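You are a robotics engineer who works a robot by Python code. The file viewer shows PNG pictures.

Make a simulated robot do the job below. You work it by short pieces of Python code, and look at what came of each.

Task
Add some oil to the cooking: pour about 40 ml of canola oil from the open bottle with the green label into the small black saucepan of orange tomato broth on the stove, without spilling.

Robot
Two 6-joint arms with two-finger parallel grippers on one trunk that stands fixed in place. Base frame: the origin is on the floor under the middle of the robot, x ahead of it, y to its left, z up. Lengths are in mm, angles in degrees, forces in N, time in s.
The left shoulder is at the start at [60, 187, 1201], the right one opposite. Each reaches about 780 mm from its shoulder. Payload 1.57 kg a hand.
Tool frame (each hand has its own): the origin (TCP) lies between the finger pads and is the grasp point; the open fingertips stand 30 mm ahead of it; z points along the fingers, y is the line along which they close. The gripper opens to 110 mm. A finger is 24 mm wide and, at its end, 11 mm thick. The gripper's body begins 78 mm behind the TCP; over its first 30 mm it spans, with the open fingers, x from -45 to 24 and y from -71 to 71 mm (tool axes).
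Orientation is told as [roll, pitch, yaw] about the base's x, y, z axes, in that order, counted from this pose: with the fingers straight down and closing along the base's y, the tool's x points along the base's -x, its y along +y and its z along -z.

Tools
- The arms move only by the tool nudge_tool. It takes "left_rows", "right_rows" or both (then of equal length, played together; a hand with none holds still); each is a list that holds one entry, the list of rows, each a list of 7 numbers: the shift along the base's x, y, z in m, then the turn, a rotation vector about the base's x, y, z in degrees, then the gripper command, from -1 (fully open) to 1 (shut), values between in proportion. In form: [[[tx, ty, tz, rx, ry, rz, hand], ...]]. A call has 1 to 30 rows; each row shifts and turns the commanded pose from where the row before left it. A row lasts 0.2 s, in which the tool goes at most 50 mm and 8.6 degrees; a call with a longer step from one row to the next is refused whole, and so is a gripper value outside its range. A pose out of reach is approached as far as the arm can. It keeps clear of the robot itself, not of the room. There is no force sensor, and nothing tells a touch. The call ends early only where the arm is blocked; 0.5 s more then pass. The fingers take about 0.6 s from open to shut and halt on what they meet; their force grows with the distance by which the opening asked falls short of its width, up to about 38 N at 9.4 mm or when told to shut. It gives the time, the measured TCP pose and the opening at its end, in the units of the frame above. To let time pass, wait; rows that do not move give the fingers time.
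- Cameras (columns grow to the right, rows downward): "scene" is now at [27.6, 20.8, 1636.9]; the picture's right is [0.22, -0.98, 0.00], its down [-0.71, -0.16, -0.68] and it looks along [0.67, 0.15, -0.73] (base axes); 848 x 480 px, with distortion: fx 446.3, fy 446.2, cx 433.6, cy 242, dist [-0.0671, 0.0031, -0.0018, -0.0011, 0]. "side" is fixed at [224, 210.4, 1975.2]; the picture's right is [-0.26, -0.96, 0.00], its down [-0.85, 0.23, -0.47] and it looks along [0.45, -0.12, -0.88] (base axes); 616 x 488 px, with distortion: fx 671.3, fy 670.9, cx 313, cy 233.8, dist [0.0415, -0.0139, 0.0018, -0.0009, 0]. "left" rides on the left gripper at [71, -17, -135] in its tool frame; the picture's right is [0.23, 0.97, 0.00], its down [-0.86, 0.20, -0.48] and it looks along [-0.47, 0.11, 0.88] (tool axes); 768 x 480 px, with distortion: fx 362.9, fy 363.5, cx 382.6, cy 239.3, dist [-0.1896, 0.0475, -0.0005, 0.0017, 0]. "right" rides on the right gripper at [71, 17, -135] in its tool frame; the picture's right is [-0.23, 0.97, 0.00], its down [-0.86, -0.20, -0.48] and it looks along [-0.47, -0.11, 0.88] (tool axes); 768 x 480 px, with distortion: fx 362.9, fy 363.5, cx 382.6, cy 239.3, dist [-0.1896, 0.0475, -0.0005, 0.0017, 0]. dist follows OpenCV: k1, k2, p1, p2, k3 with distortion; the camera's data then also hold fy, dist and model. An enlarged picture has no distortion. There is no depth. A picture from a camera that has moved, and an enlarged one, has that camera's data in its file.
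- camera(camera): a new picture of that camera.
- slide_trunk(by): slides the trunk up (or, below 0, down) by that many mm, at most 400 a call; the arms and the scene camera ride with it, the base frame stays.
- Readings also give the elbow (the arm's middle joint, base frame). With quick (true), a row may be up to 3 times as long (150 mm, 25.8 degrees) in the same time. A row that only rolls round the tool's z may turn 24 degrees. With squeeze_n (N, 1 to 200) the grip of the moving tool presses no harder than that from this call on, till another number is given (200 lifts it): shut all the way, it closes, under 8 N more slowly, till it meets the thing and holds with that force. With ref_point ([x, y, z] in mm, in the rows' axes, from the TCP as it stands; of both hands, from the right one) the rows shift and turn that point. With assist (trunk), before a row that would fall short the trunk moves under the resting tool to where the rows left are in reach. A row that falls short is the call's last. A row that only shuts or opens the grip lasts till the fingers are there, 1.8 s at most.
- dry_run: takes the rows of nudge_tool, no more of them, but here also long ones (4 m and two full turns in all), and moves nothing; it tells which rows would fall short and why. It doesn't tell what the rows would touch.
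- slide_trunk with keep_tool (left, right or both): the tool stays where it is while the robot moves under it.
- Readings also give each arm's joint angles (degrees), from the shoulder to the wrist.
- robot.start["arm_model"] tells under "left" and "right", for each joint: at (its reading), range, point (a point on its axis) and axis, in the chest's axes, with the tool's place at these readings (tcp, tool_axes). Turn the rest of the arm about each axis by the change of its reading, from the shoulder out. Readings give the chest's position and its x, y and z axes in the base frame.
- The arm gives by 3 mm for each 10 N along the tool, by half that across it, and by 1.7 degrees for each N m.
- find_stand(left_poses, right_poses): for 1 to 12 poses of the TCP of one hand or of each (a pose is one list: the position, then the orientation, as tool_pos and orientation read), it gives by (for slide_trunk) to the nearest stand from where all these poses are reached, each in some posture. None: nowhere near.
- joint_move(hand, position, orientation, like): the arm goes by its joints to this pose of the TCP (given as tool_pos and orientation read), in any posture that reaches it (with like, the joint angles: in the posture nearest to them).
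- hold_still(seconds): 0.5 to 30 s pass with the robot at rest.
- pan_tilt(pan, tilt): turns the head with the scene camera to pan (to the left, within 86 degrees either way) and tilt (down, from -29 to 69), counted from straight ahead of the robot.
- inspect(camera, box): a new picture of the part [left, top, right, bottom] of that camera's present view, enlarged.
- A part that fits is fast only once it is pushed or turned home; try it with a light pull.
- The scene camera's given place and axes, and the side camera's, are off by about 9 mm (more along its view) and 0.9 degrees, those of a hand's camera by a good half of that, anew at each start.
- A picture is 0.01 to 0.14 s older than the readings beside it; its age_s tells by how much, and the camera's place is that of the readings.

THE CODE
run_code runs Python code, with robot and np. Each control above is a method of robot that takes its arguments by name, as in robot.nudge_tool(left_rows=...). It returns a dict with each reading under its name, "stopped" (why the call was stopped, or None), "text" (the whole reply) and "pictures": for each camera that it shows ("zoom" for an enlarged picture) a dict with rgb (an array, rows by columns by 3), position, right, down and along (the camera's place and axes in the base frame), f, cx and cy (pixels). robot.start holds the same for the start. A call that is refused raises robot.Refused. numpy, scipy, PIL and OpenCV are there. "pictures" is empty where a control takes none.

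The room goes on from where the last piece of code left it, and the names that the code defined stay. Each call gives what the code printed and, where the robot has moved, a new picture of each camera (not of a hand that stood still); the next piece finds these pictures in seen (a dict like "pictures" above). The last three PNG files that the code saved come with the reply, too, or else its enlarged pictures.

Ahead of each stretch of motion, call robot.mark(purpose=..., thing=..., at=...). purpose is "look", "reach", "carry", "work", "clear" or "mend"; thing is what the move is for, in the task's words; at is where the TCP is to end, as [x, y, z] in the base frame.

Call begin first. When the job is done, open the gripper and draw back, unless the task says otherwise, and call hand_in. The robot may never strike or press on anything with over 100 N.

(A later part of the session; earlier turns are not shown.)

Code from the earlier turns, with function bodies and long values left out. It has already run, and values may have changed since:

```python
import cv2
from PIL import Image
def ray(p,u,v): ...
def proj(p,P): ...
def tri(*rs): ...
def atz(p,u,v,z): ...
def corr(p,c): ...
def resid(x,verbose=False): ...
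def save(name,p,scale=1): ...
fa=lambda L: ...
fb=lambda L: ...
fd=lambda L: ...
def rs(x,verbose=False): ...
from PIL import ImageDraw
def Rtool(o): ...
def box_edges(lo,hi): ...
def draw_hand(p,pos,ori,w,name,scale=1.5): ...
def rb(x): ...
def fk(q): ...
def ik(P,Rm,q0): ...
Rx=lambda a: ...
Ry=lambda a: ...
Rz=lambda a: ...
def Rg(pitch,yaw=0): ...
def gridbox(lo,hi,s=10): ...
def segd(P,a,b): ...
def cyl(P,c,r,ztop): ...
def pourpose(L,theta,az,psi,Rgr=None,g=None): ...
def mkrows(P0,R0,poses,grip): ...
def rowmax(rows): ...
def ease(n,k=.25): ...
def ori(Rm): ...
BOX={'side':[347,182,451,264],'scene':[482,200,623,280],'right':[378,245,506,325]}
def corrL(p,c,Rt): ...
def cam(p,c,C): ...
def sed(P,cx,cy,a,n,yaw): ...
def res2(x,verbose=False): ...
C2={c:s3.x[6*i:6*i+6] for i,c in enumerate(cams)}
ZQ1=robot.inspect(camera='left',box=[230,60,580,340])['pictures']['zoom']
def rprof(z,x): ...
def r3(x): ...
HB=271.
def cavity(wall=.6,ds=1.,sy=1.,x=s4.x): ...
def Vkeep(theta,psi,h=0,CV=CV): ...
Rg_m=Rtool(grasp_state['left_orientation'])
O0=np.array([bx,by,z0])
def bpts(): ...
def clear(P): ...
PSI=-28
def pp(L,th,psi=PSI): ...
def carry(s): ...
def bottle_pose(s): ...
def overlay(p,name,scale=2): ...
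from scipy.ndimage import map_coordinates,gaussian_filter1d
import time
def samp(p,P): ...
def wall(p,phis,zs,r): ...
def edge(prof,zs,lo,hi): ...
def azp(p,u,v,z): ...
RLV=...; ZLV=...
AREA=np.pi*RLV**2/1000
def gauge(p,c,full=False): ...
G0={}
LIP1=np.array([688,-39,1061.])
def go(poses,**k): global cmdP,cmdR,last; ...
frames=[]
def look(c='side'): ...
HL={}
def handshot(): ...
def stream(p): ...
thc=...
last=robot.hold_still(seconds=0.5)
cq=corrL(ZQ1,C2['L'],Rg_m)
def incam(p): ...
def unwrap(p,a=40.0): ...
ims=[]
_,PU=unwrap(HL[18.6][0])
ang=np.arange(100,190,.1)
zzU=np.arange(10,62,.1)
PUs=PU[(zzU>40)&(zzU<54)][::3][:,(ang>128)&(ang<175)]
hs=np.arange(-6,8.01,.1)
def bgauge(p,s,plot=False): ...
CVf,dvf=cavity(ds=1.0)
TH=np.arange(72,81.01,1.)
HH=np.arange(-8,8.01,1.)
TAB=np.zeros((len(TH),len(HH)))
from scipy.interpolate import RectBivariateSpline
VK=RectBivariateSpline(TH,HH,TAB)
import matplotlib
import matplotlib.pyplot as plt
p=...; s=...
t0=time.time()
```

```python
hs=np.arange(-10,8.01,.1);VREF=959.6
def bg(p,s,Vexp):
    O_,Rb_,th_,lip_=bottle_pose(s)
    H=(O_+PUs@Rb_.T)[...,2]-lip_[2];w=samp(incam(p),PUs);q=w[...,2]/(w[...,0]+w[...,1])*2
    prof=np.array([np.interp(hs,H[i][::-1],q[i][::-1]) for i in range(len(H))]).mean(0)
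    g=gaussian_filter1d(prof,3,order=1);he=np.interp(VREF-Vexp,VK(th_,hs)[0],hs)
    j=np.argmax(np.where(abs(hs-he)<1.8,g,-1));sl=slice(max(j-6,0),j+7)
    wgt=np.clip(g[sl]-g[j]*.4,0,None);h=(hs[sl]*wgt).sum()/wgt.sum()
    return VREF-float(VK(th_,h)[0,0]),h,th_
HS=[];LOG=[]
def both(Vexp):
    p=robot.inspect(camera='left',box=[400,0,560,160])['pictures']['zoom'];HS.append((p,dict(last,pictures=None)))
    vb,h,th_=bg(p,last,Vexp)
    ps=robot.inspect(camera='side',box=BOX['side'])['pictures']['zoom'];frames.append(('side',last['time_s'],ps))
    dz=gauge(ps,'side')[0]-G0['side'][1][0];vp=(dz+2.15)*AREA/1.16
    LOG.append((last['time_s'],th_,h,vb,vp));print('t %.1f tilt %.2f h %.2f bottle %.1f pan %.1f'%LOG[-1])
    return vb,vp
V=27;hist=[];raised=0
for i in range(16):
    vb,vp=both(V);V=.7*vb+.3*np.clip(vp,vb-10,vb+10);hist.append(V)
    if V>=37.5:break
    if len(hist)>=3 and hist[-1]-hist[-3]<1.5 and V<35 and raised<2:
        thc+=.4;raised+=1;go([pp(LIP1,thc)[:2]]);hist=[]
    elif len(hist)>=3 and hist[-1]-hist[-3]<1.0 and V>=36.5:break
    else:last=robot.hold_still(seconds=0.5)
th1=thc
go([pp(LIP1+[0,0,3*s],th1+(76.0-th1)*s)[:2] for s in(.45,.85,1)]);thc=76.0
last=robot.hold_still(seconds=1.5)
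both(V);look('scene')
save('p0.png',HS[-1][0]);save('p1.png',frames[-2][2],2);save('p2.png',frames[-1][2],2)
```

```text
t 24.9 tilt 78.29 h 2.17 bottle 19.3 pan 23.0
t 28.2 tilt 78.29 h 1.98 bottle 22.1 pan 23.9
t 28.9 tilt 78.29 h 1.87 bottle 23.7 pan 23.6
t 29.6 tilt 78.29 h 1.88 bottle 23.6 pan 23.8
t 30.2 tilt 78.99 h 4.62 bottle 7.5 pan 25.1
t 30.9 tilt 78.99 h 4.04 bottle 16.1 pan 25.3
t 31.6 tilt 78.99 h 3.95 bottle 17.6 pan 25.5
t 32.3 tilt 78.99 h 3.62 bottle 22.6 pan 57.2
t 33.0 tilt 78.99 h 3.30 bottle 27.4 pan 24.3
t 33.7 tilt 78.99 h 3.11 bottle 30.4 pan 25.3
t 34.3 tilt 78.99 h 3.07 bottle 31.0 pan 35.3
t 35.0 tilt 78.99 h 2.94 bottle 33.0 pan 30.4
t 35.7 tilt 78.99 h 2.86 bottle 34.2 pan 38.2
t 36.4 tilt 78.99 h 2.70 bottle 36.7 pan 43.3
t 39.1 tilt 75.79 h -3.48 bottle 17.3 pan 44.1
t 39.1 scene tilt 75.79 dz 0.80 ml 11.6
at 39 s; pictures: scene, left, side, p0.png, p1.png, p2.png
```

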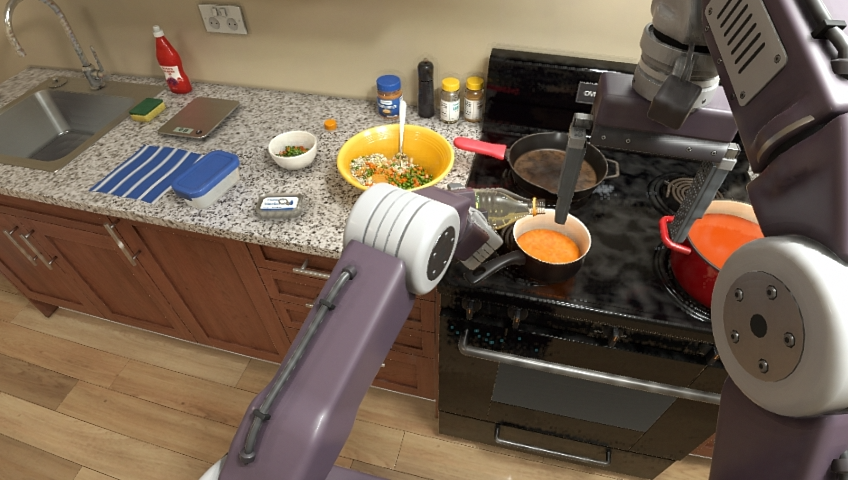

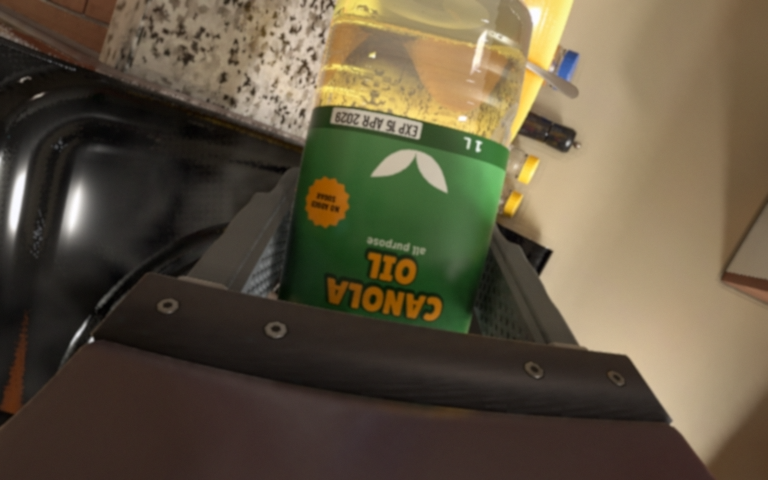

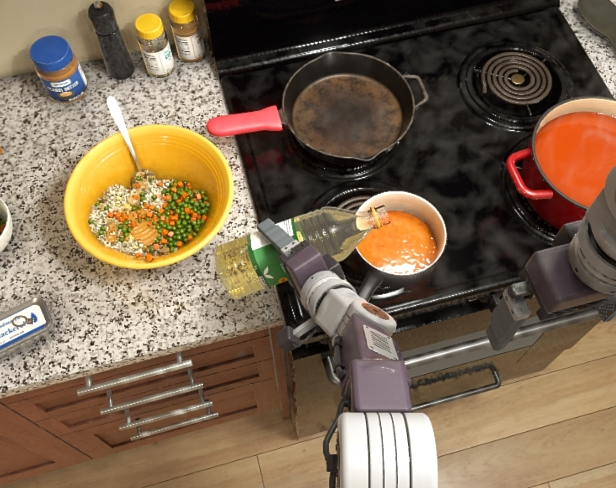

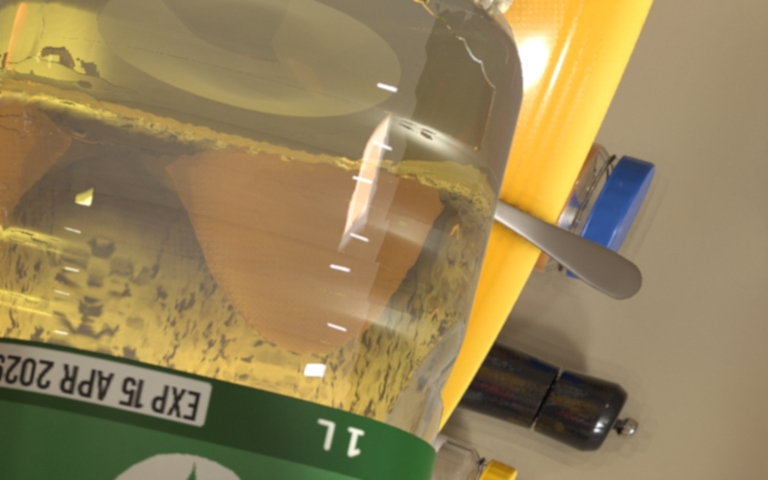

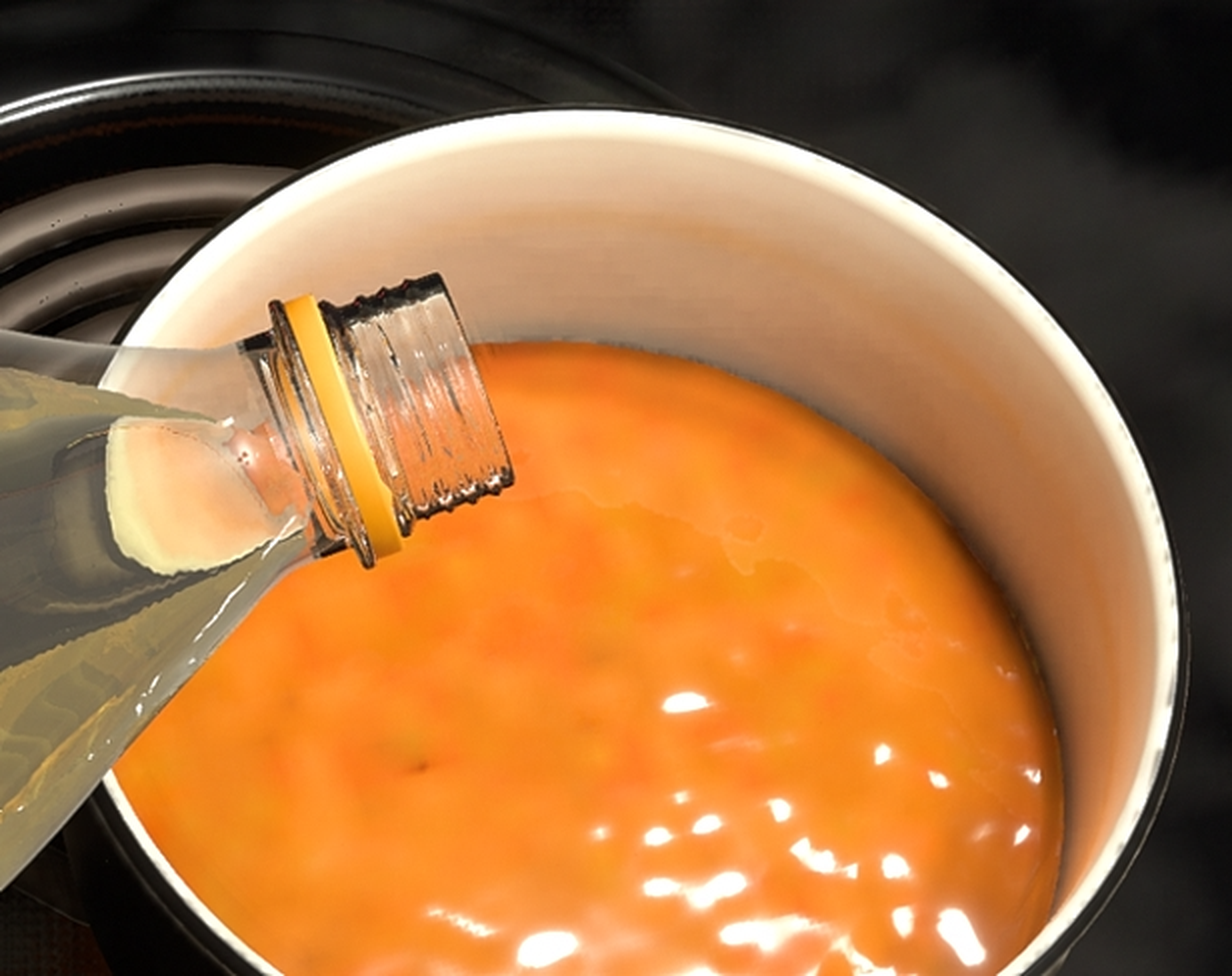

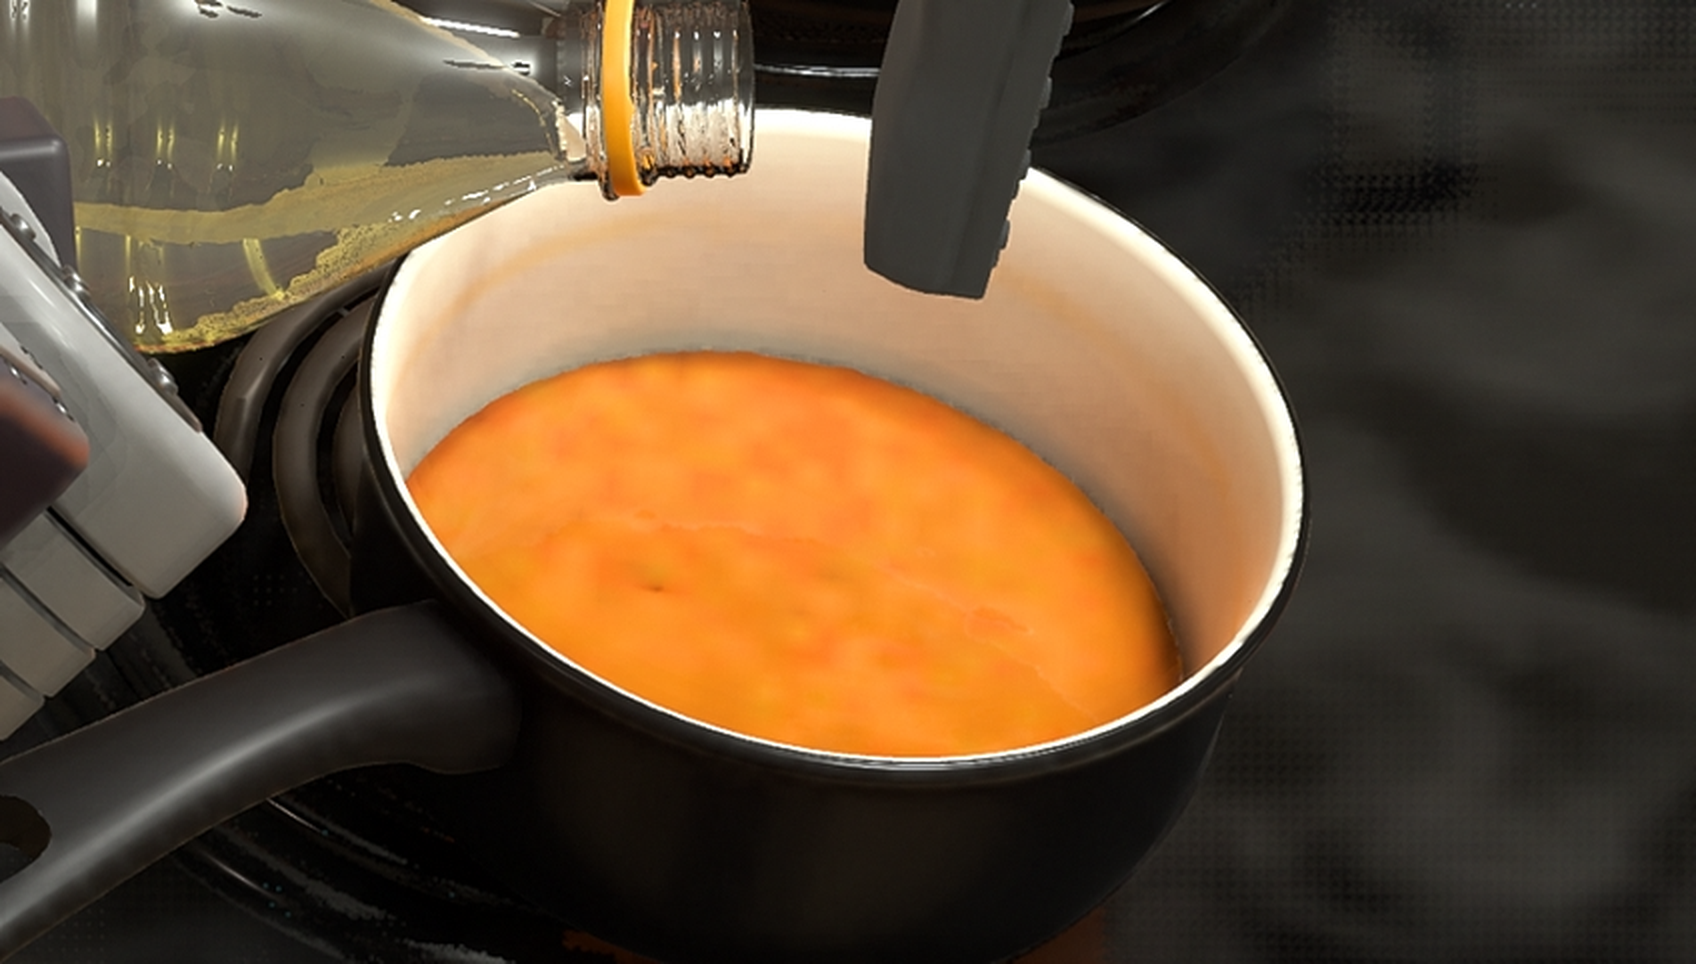

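```python
for i in range(3):
    last=robot.hold_still(seconds=1.5)
    both(20);look('scene')
save('p0.png',HS[-1][0]);save('p1.png',frames[-2][2],2);save('p2.png',frames[-1][2],2)
print(last['left_orientation'],last['left_tool_pos'])
```

```text
t 40.6 tilt 75.79 h -3.49 bottle 17.5 pan 43.8
t 40.6 scene tilt 75.79 dz 0.79 ml 11.4
t 42.1 tilt 75.79 h -3.49 bottle 17.5 pan 43.7
t 42.1 scene tilt 75.79 dz 0.79 ml 11.4
t 43.6 tilt 75.79 h -3.49 bottle 17.5 pan 43.8
t 43.6 scene tilt 75.79 dz 0.79 ml 11.4
[58.9, -3.4, -70.7] [687.0, 132.4, 1035.9]
at 44 s; pictures: scene, side, p0.png, p1.png, p2.png
```

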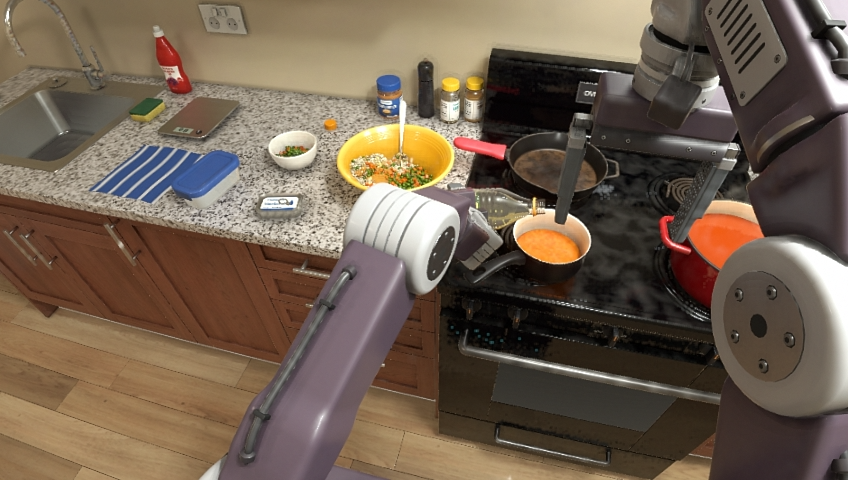

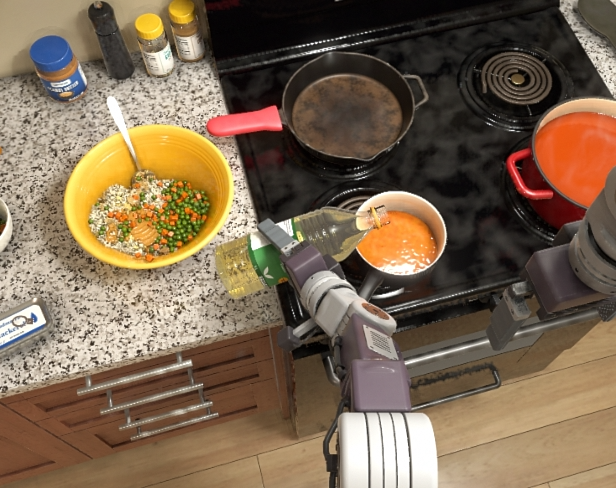

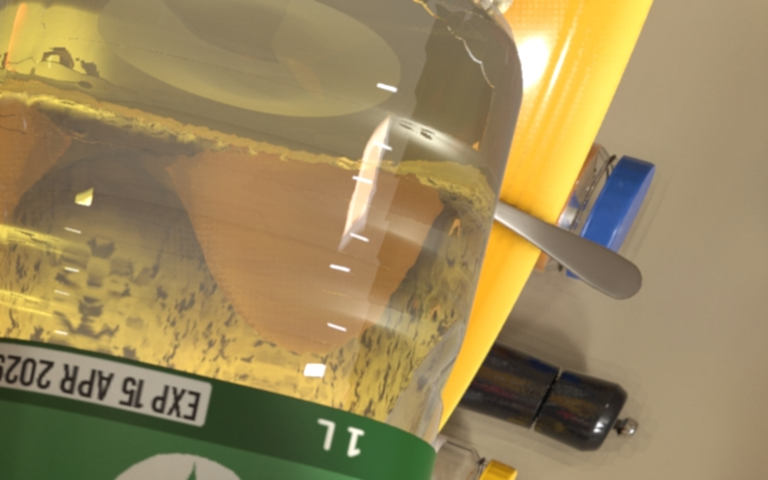

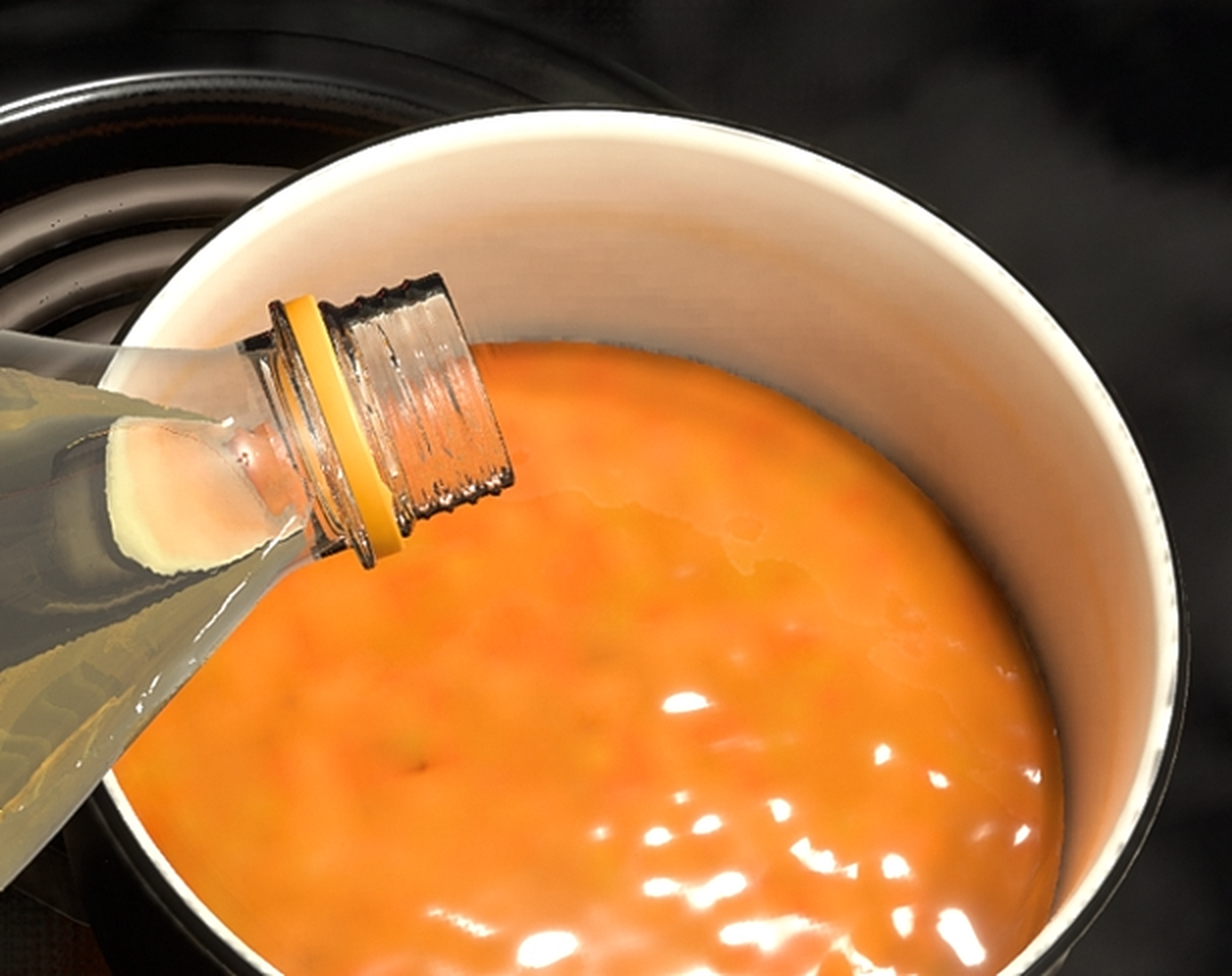

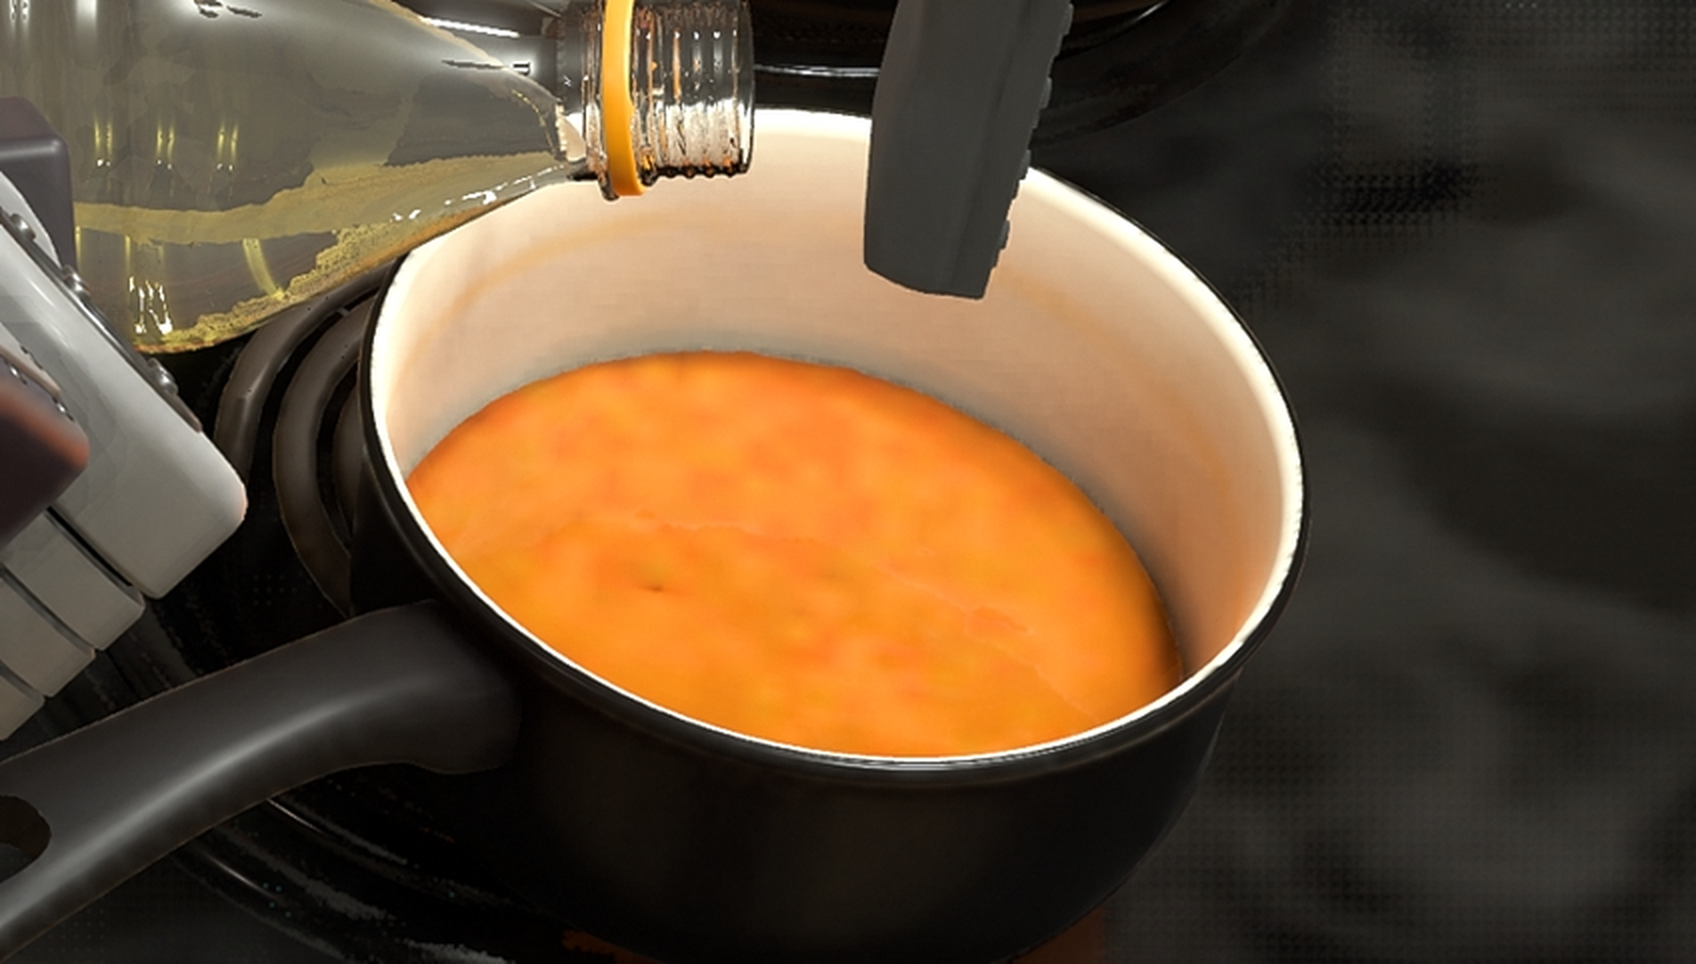

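```python
sd=[f for f in frames if f[0]=='side' and f[1]>20]
print([f[1] for f in sd])
tiles=[]
for f in sd[:20]:
    im=Image.fromarray(f[2]['rgb'][130:480,130:550].copy());ImageDraw.Draw(im).text((5,5),str(f[1]),fill=(0,0,0));tiles.append(np.array(im))
while len(tiles)%4:tiles.append(tiles[0]*0)
Image.fromarray(np.vstack([np.hstack(tiles[i:i+4]) for i in range(0,12,4)])).save('m0.png')
Image.fromarray(np.vstack([np.hstack(tiles[i:i+4]) for i in range(12,20,4)])).save('m1.png')
allh=list(HL.values())+HS
tiles=[]
for p,s in allh[:18]:
    im=Image.fromarray(cv2.resize(p['rgb'][170:450,320:520],None,fx=1.5,fy=1.5,interpolation=cv2.INTER_CUBIC));ImageDraw.Draw(im).text((5,5),str(s['time_s']),fill=(0,0,0));tiles.append(np.array(im))
Image.fromarray(np.vstack([np.hstack(tiles[i:i+6]) for i in range(0,18,6)])).save('m2.png')
for p,s in allh:print(s['time_s'],s['left_orientation'],s['left_tool_pos'],s['left_joint angles'],round(bottle_pose(s)[2],2))
```

```text
[20.4, 21.0, 21.7, 24.9, 24.9, 28.2, 28.9, 29.6, 30.2, 30.9, 31.6, 32.3, 33.0, 33.7, 34.3, 35.0, 35.7, 36.4, 39.1, 40.6, 42.1, 43.6]
18.6 [59.3, -2.5, -70.7] [686.9, 133.3, 1032.8] [-15.6, 56.2, 0.0, 84.6, 63.4, -32.1, -128.0] 76.77
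21.7 [59.6, -1.0, -70.7] [685.5, 133.3, 1039.9] [-16.0, 55.5, 0.0, 84.7, 65.6, -32.7, -131.4] 78.29
24.9 [59.6, -1.0, -70.7] [685.5, 133.4, 1039.7] [-16.0, 55.5, 0.0, 84.6, 65.7, -32.7, -131.5] 78.29
24.9 [59.6, -1.0, -70.7] [685.5, 133.4, 1039.7] [-16.0, 55.5, 0.0, 84.6, 65.7, -32.7, -131.5] 78.29
28.2 [59.6, -1.0, -70.7] [685.5, 133.4, 1039.7] [-16.0, 55.5, 0.0, 84.6, 65.7, -32.7, -131.5] 78.29
28.9 [59.6, -1.0, -70.7] [685.5, 133.4, 1039.7] [-16.0, 55.5, 0.0, 84.6, 65.7, -32.7, -131.5] 78.29
29.6 [59.6, -1.0, -70.7] [685.5, 133.4, 1039.7] [-16.0, 55.5, 0.0, 84.6, 65.7, -32.7, -131.5] 78.29
30.2 [60.0, -0.4, -70.9] [685.9, 134.2, 1041.0] [-16.1, 55.4, 0.0, 84.8, 65.6, -33.2, -131.8] 78.99
30.9 [60.0, -0.4, -70.9] [685.9, 134.2, 1040.8] [-16.1, 55.4, 0.0, 84.8, 65.5, -33.3, -131.7] 78.99
31.6 [60.0, -0.4, -70.9] [685.9, 134.2, 1040.8] [-16.1, 55.4, 0.0, 84.8, 65.5, -33.3, -131.7] 78.99
32.3 [60.0, -0.4, -70.9] [685.9, 134.2, 1040.8] [-16.1, 55.4, 0.0, 84.8, 65.5, -33.3, -131.7] 78.99
33.0 [60.0, -0.4, -70.9] [685.9, 134.2, 1040.8] [-16.1, 55.4, 0.0, 84.8, 65.5, -33.3, -131.7] 78.99
33.7 [60.0, -0.4, -70.9] [685.9, 134.2, 1040.8] [-16.1, 55.4, 0.0, 84.8, 65.5, -33.3, -131.7] 78.99
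34.3 [60.0, -0.4, -70.9] [685.9, 134.2, 1040.8] [-16.1, 55.4, 0.0, 84.8, 65.5, -33.3, -131.7] 78.99
35.0 [60.0, -0.4, -70.9] [685.9, 134.2, 1040.8] [-16.1, 55.4, 0.0, 84.8, 65.5, -33.2, -131.7] 78.99
35.7 [60.0, -0.4, -70.9] [685.9, 134.2, 1040.8] [-16.1, 55.4, 0.0, 84.8, 65.5, -33.2, -131.7] 78.99
36.4 [60.0, -0.4, -70.9] [685.9, 134.2, 1040.8] [-16.1, 55.4, 0.0, 84.8, 65.5, -33.2, -131.7] 78.99
39.1 [58.9, -3.4, -70.7] [687.0, 132.4, 1035.9] [-15.4, 55.8, 0.0, 84.7, 63.5, -31.2, -127.5] 75.79
40.6 [58.9, -3.4, -70.7] [687.0, 132.4, 1035.9] [-15.4, 55.8, 0.0, 84.7, 63.5, -31.2, -127.5] 75.79
42.1 [58.9, -3.4, -70.7] [687.0, 132.4, 1035.9] [-15.4, 55.8, 0.0, 84.7, 63.5, -31.2, -127.5] 75.79
43.6 [58.9, -3.4, -70.7] [687.0, 132.4, 1035.9] [-15.4, 55.8, 0.0, 84.7, 63.5, -31.2, -127.5] 75.79
at 44 s; pictures: m0.png, m1.png, m2.png
```

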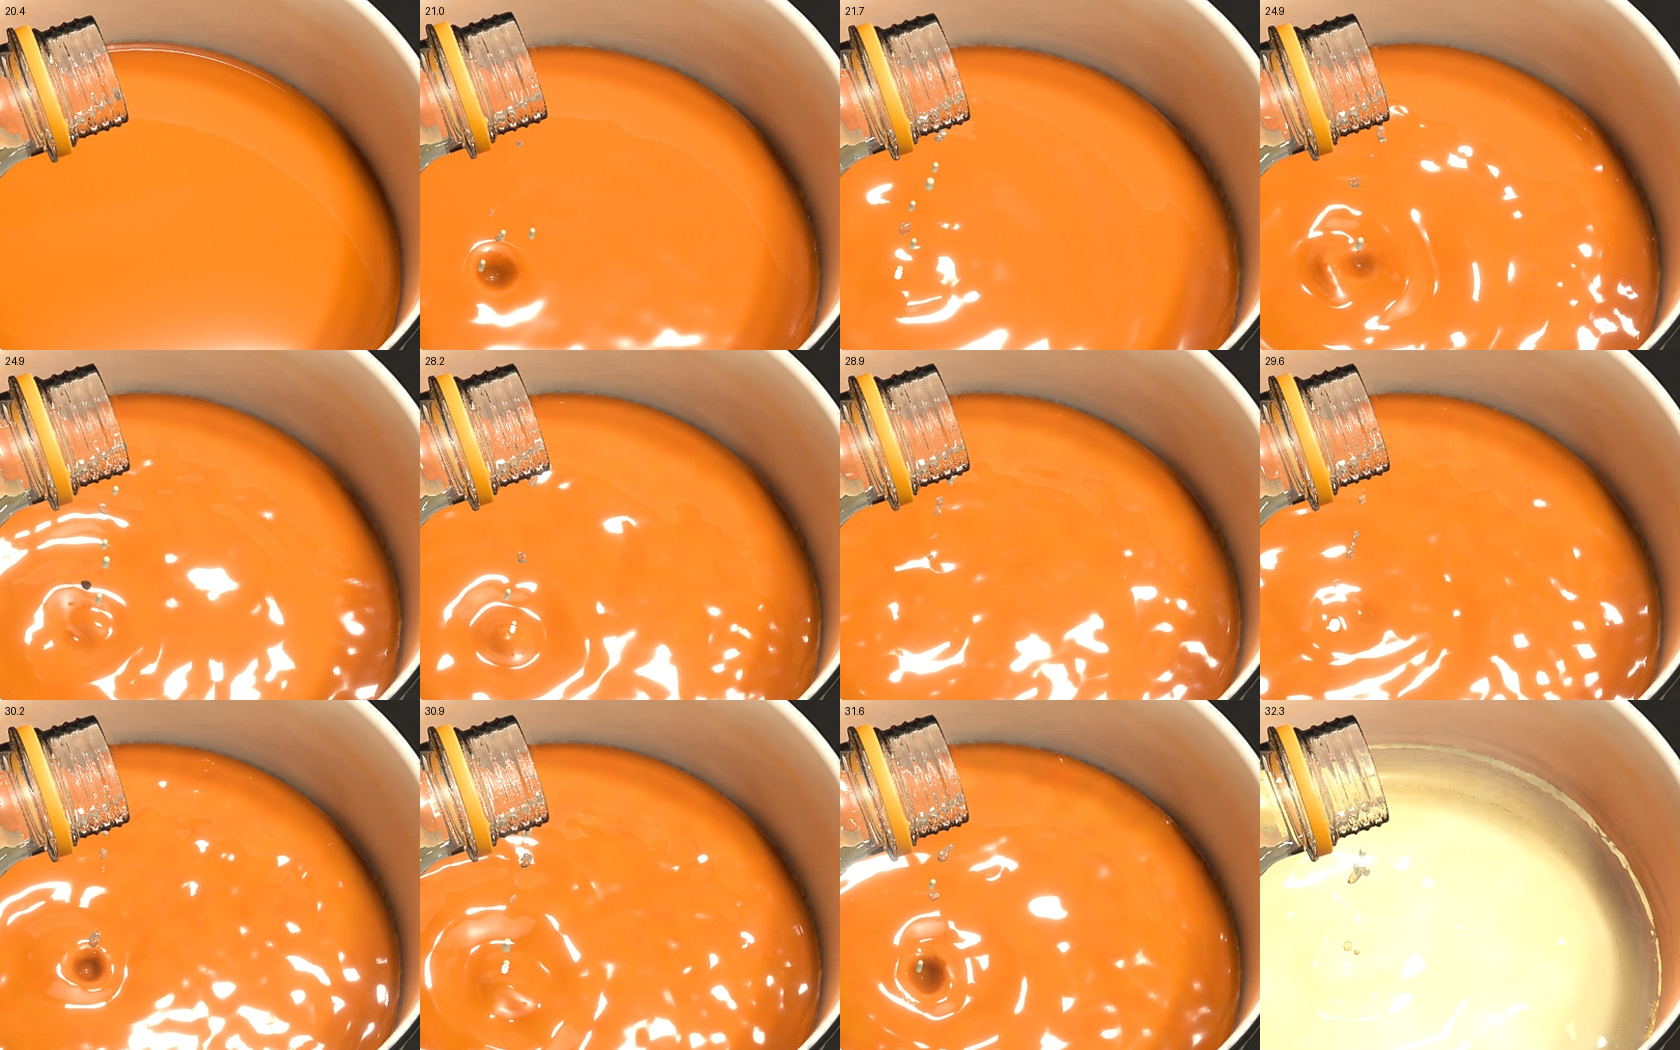

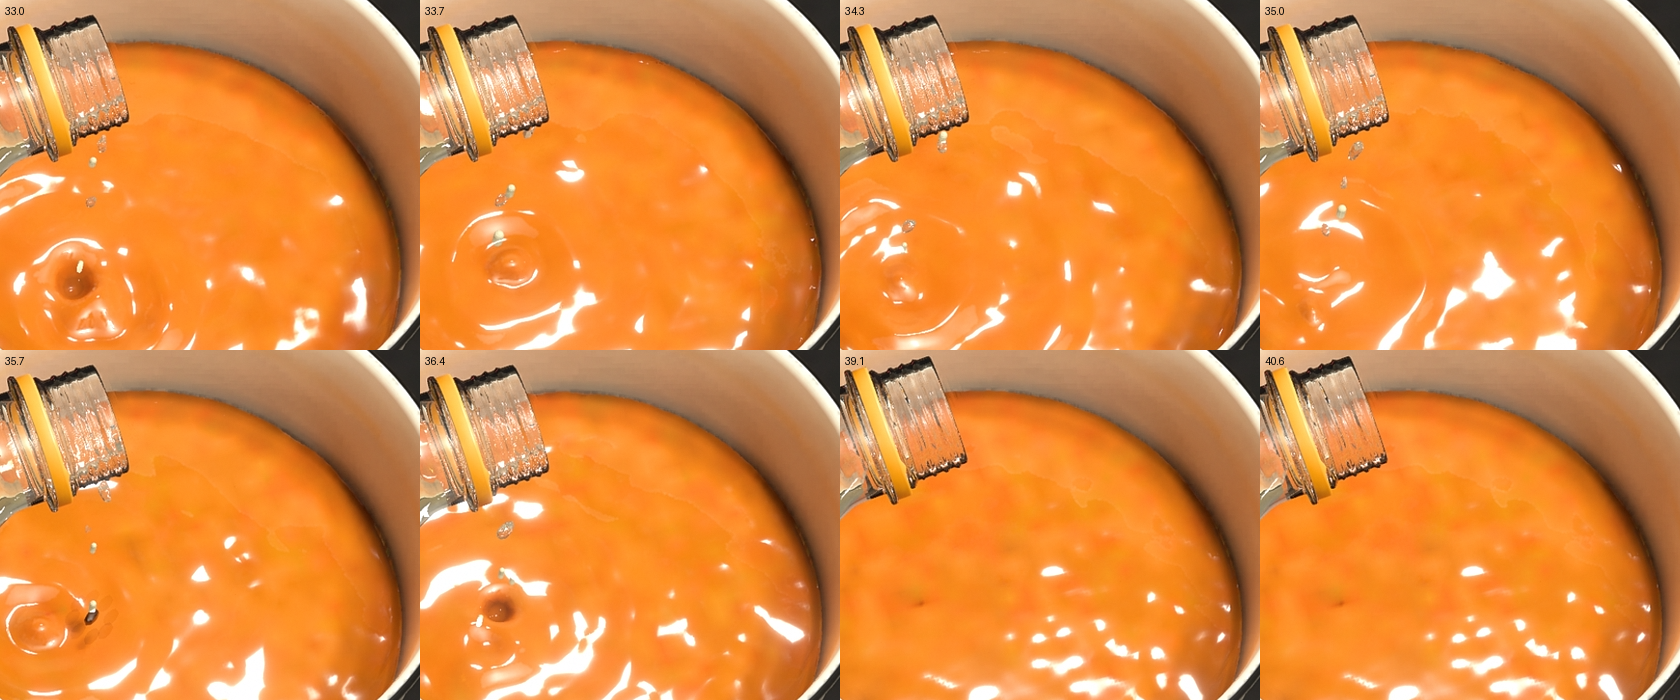

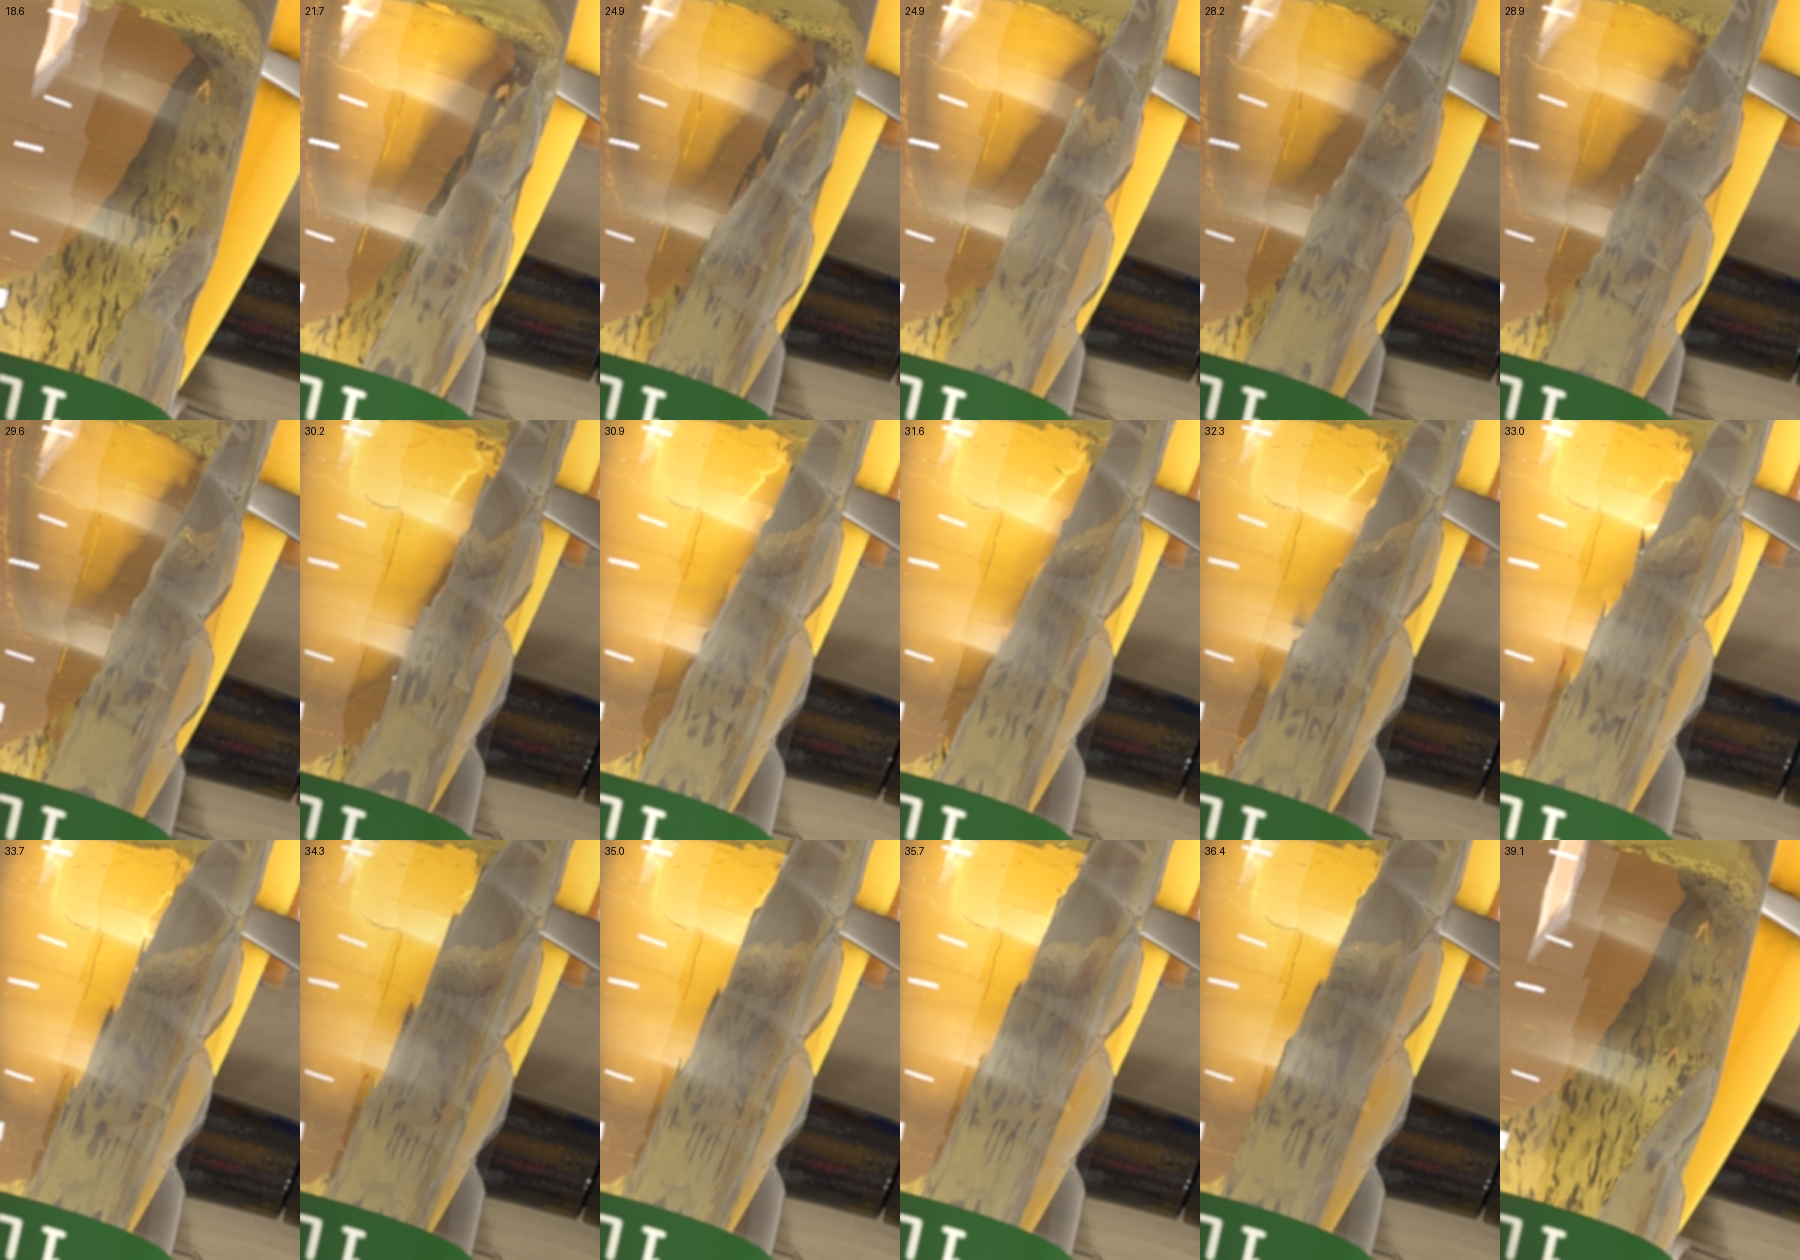

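```python
def fr(c,t_):return [f[2] for f in frames if f[0]==c and f[1]==t_][-1]
def ringpos(p,box):
    a=p['rgb'][box[1]:box[3],box[0]:box[2]].astype(float)
    m=(a[...,0]>215)&(a[...,1]>150)&(a[...,1]<215)&(a[...,2]<85)&(a[...,1]/a[...,0]>.68)
    n,lab,stats,cen=cv2.connectedComponentsWithStats(m.astype(np.uint8));k=1+np.argmax(stats[1:,4])
    return cen[k]+box[:2],stats[k]
for c,box in(('side',(125,135,215,300)),('scene',(295,0,335,115))):
    for t_ in(18.6,19.8,20.4,21.7,24.9,43.6):
        print(c,t_,*ringpos(fr(c,t_),box))
def shift_to(p,q,box):
    g=lambda x:cv2.cvtColor(x['rgb'],cv2.COLOR_RGB2GRAY).astype(np.float32)
    T=g(p)[box[1]:box[3],box[0]:box[2]];res=cv2.matchTemplate(g(q),T,cv2.TM_CCOEFF_NORMED);_,mx,_,loc=cv2.minMaxLoc(res)
    return np.array(loc)-box[:2],mx
out=[]
for t_ in(18.6,19.8,43.6):
    d,mx=shift_to(fr('side',18.6),fr('side',t_),np.array([120,140,262,296]));print(t_,d,mx)
    im=cv2.warpAffine(fr('side',t_)['rgb'],np.float32([[1,0,-d[0]],[0,1,-d[1]]]),(616,488))
    out.append(cv2.resize(im[130:460,0:270],None,fx=2.3,fy=2.3,interpolation=cv2.INTER_CUBIC))
Image.fromarray(np.hstack(out)).save('s0.png')
out=[]
for t_ in(18.6,19.8,43.6):
    d,mx=shift_to(fr('scene',18.6),fr('scene',t_),np.array([295,25,380,112]));print(t_,d,mx)
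    im=cv2.warpAffine(fr('scene',t_)['rgb'],np.float32([[1,0,-d[0]],[0,1,-d[1]]]),(848,482))
    out.append(cv2.resize(im[0:190,0:390],None,fx=2.6,fy=2.6,interpolation=cv2.INTER_CUBIC))
Image.fromarray(np.vstack(out)).save('s1.png')
W1=robot.inspect(camera='side',box=[280,170,450,290])['pictures']['zoom']
W2=robot.inspect(camera='scene',box=[455,175,600,275])['pictures']['zoom']
W3=robot.inspect(camera='side',box=[205,205,310,310])['pictures']['zoom']
save('s2.png',W3,2)
```

```text
side 18.6 [168.20094563 207.91962175] [ 21  20  53 114 846]
side 19.8 [171.50881612 205.91939547] [ 23  19  53 110 794]
side 20.4 [169.12712975 208.85190039] [ 22  21  52 110 763]
side 21.7 [171.22402159 205.86504723] [ 23  18  52 111 741]
side 24.9 [171.17096336 207.72048847] [ 23  18  52 113 737]
side 43.6 [166.36342043 201.90498812] [ 19  13  57 121 842]
scene 18.6 [308.40376569  36.31171548] [  8   0  15  92 478]
scene 19.8 [310.44527363  38.55970149] [ 10   0  15  95 402]
scene 20.4 [308.81984334  38.51697128] [  8   0  14  82 383]
scene 21.7 [309.60483871  38.41935484] [  9   0  14  86 372]
scene 24.9 [309.3543956  38.2032967] [  9   0  13  83 364]
scene 43.6 [306.83879781  32.27868852] [  6   0  16  77 366]
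18.6 [0 0] 1.0
19.8 [ 3 -3] 0.9307597279548645
43.6 [-2 -8] 0.8759763836860657
18.6 [0 0] 0.9999998807907104
19.8 [ 2 -3] 0.8820822238922119
43.6 [  0 -10] 0.7490598559379578
at 44 s; pictures: s0.png, s1.png, s2.png
```

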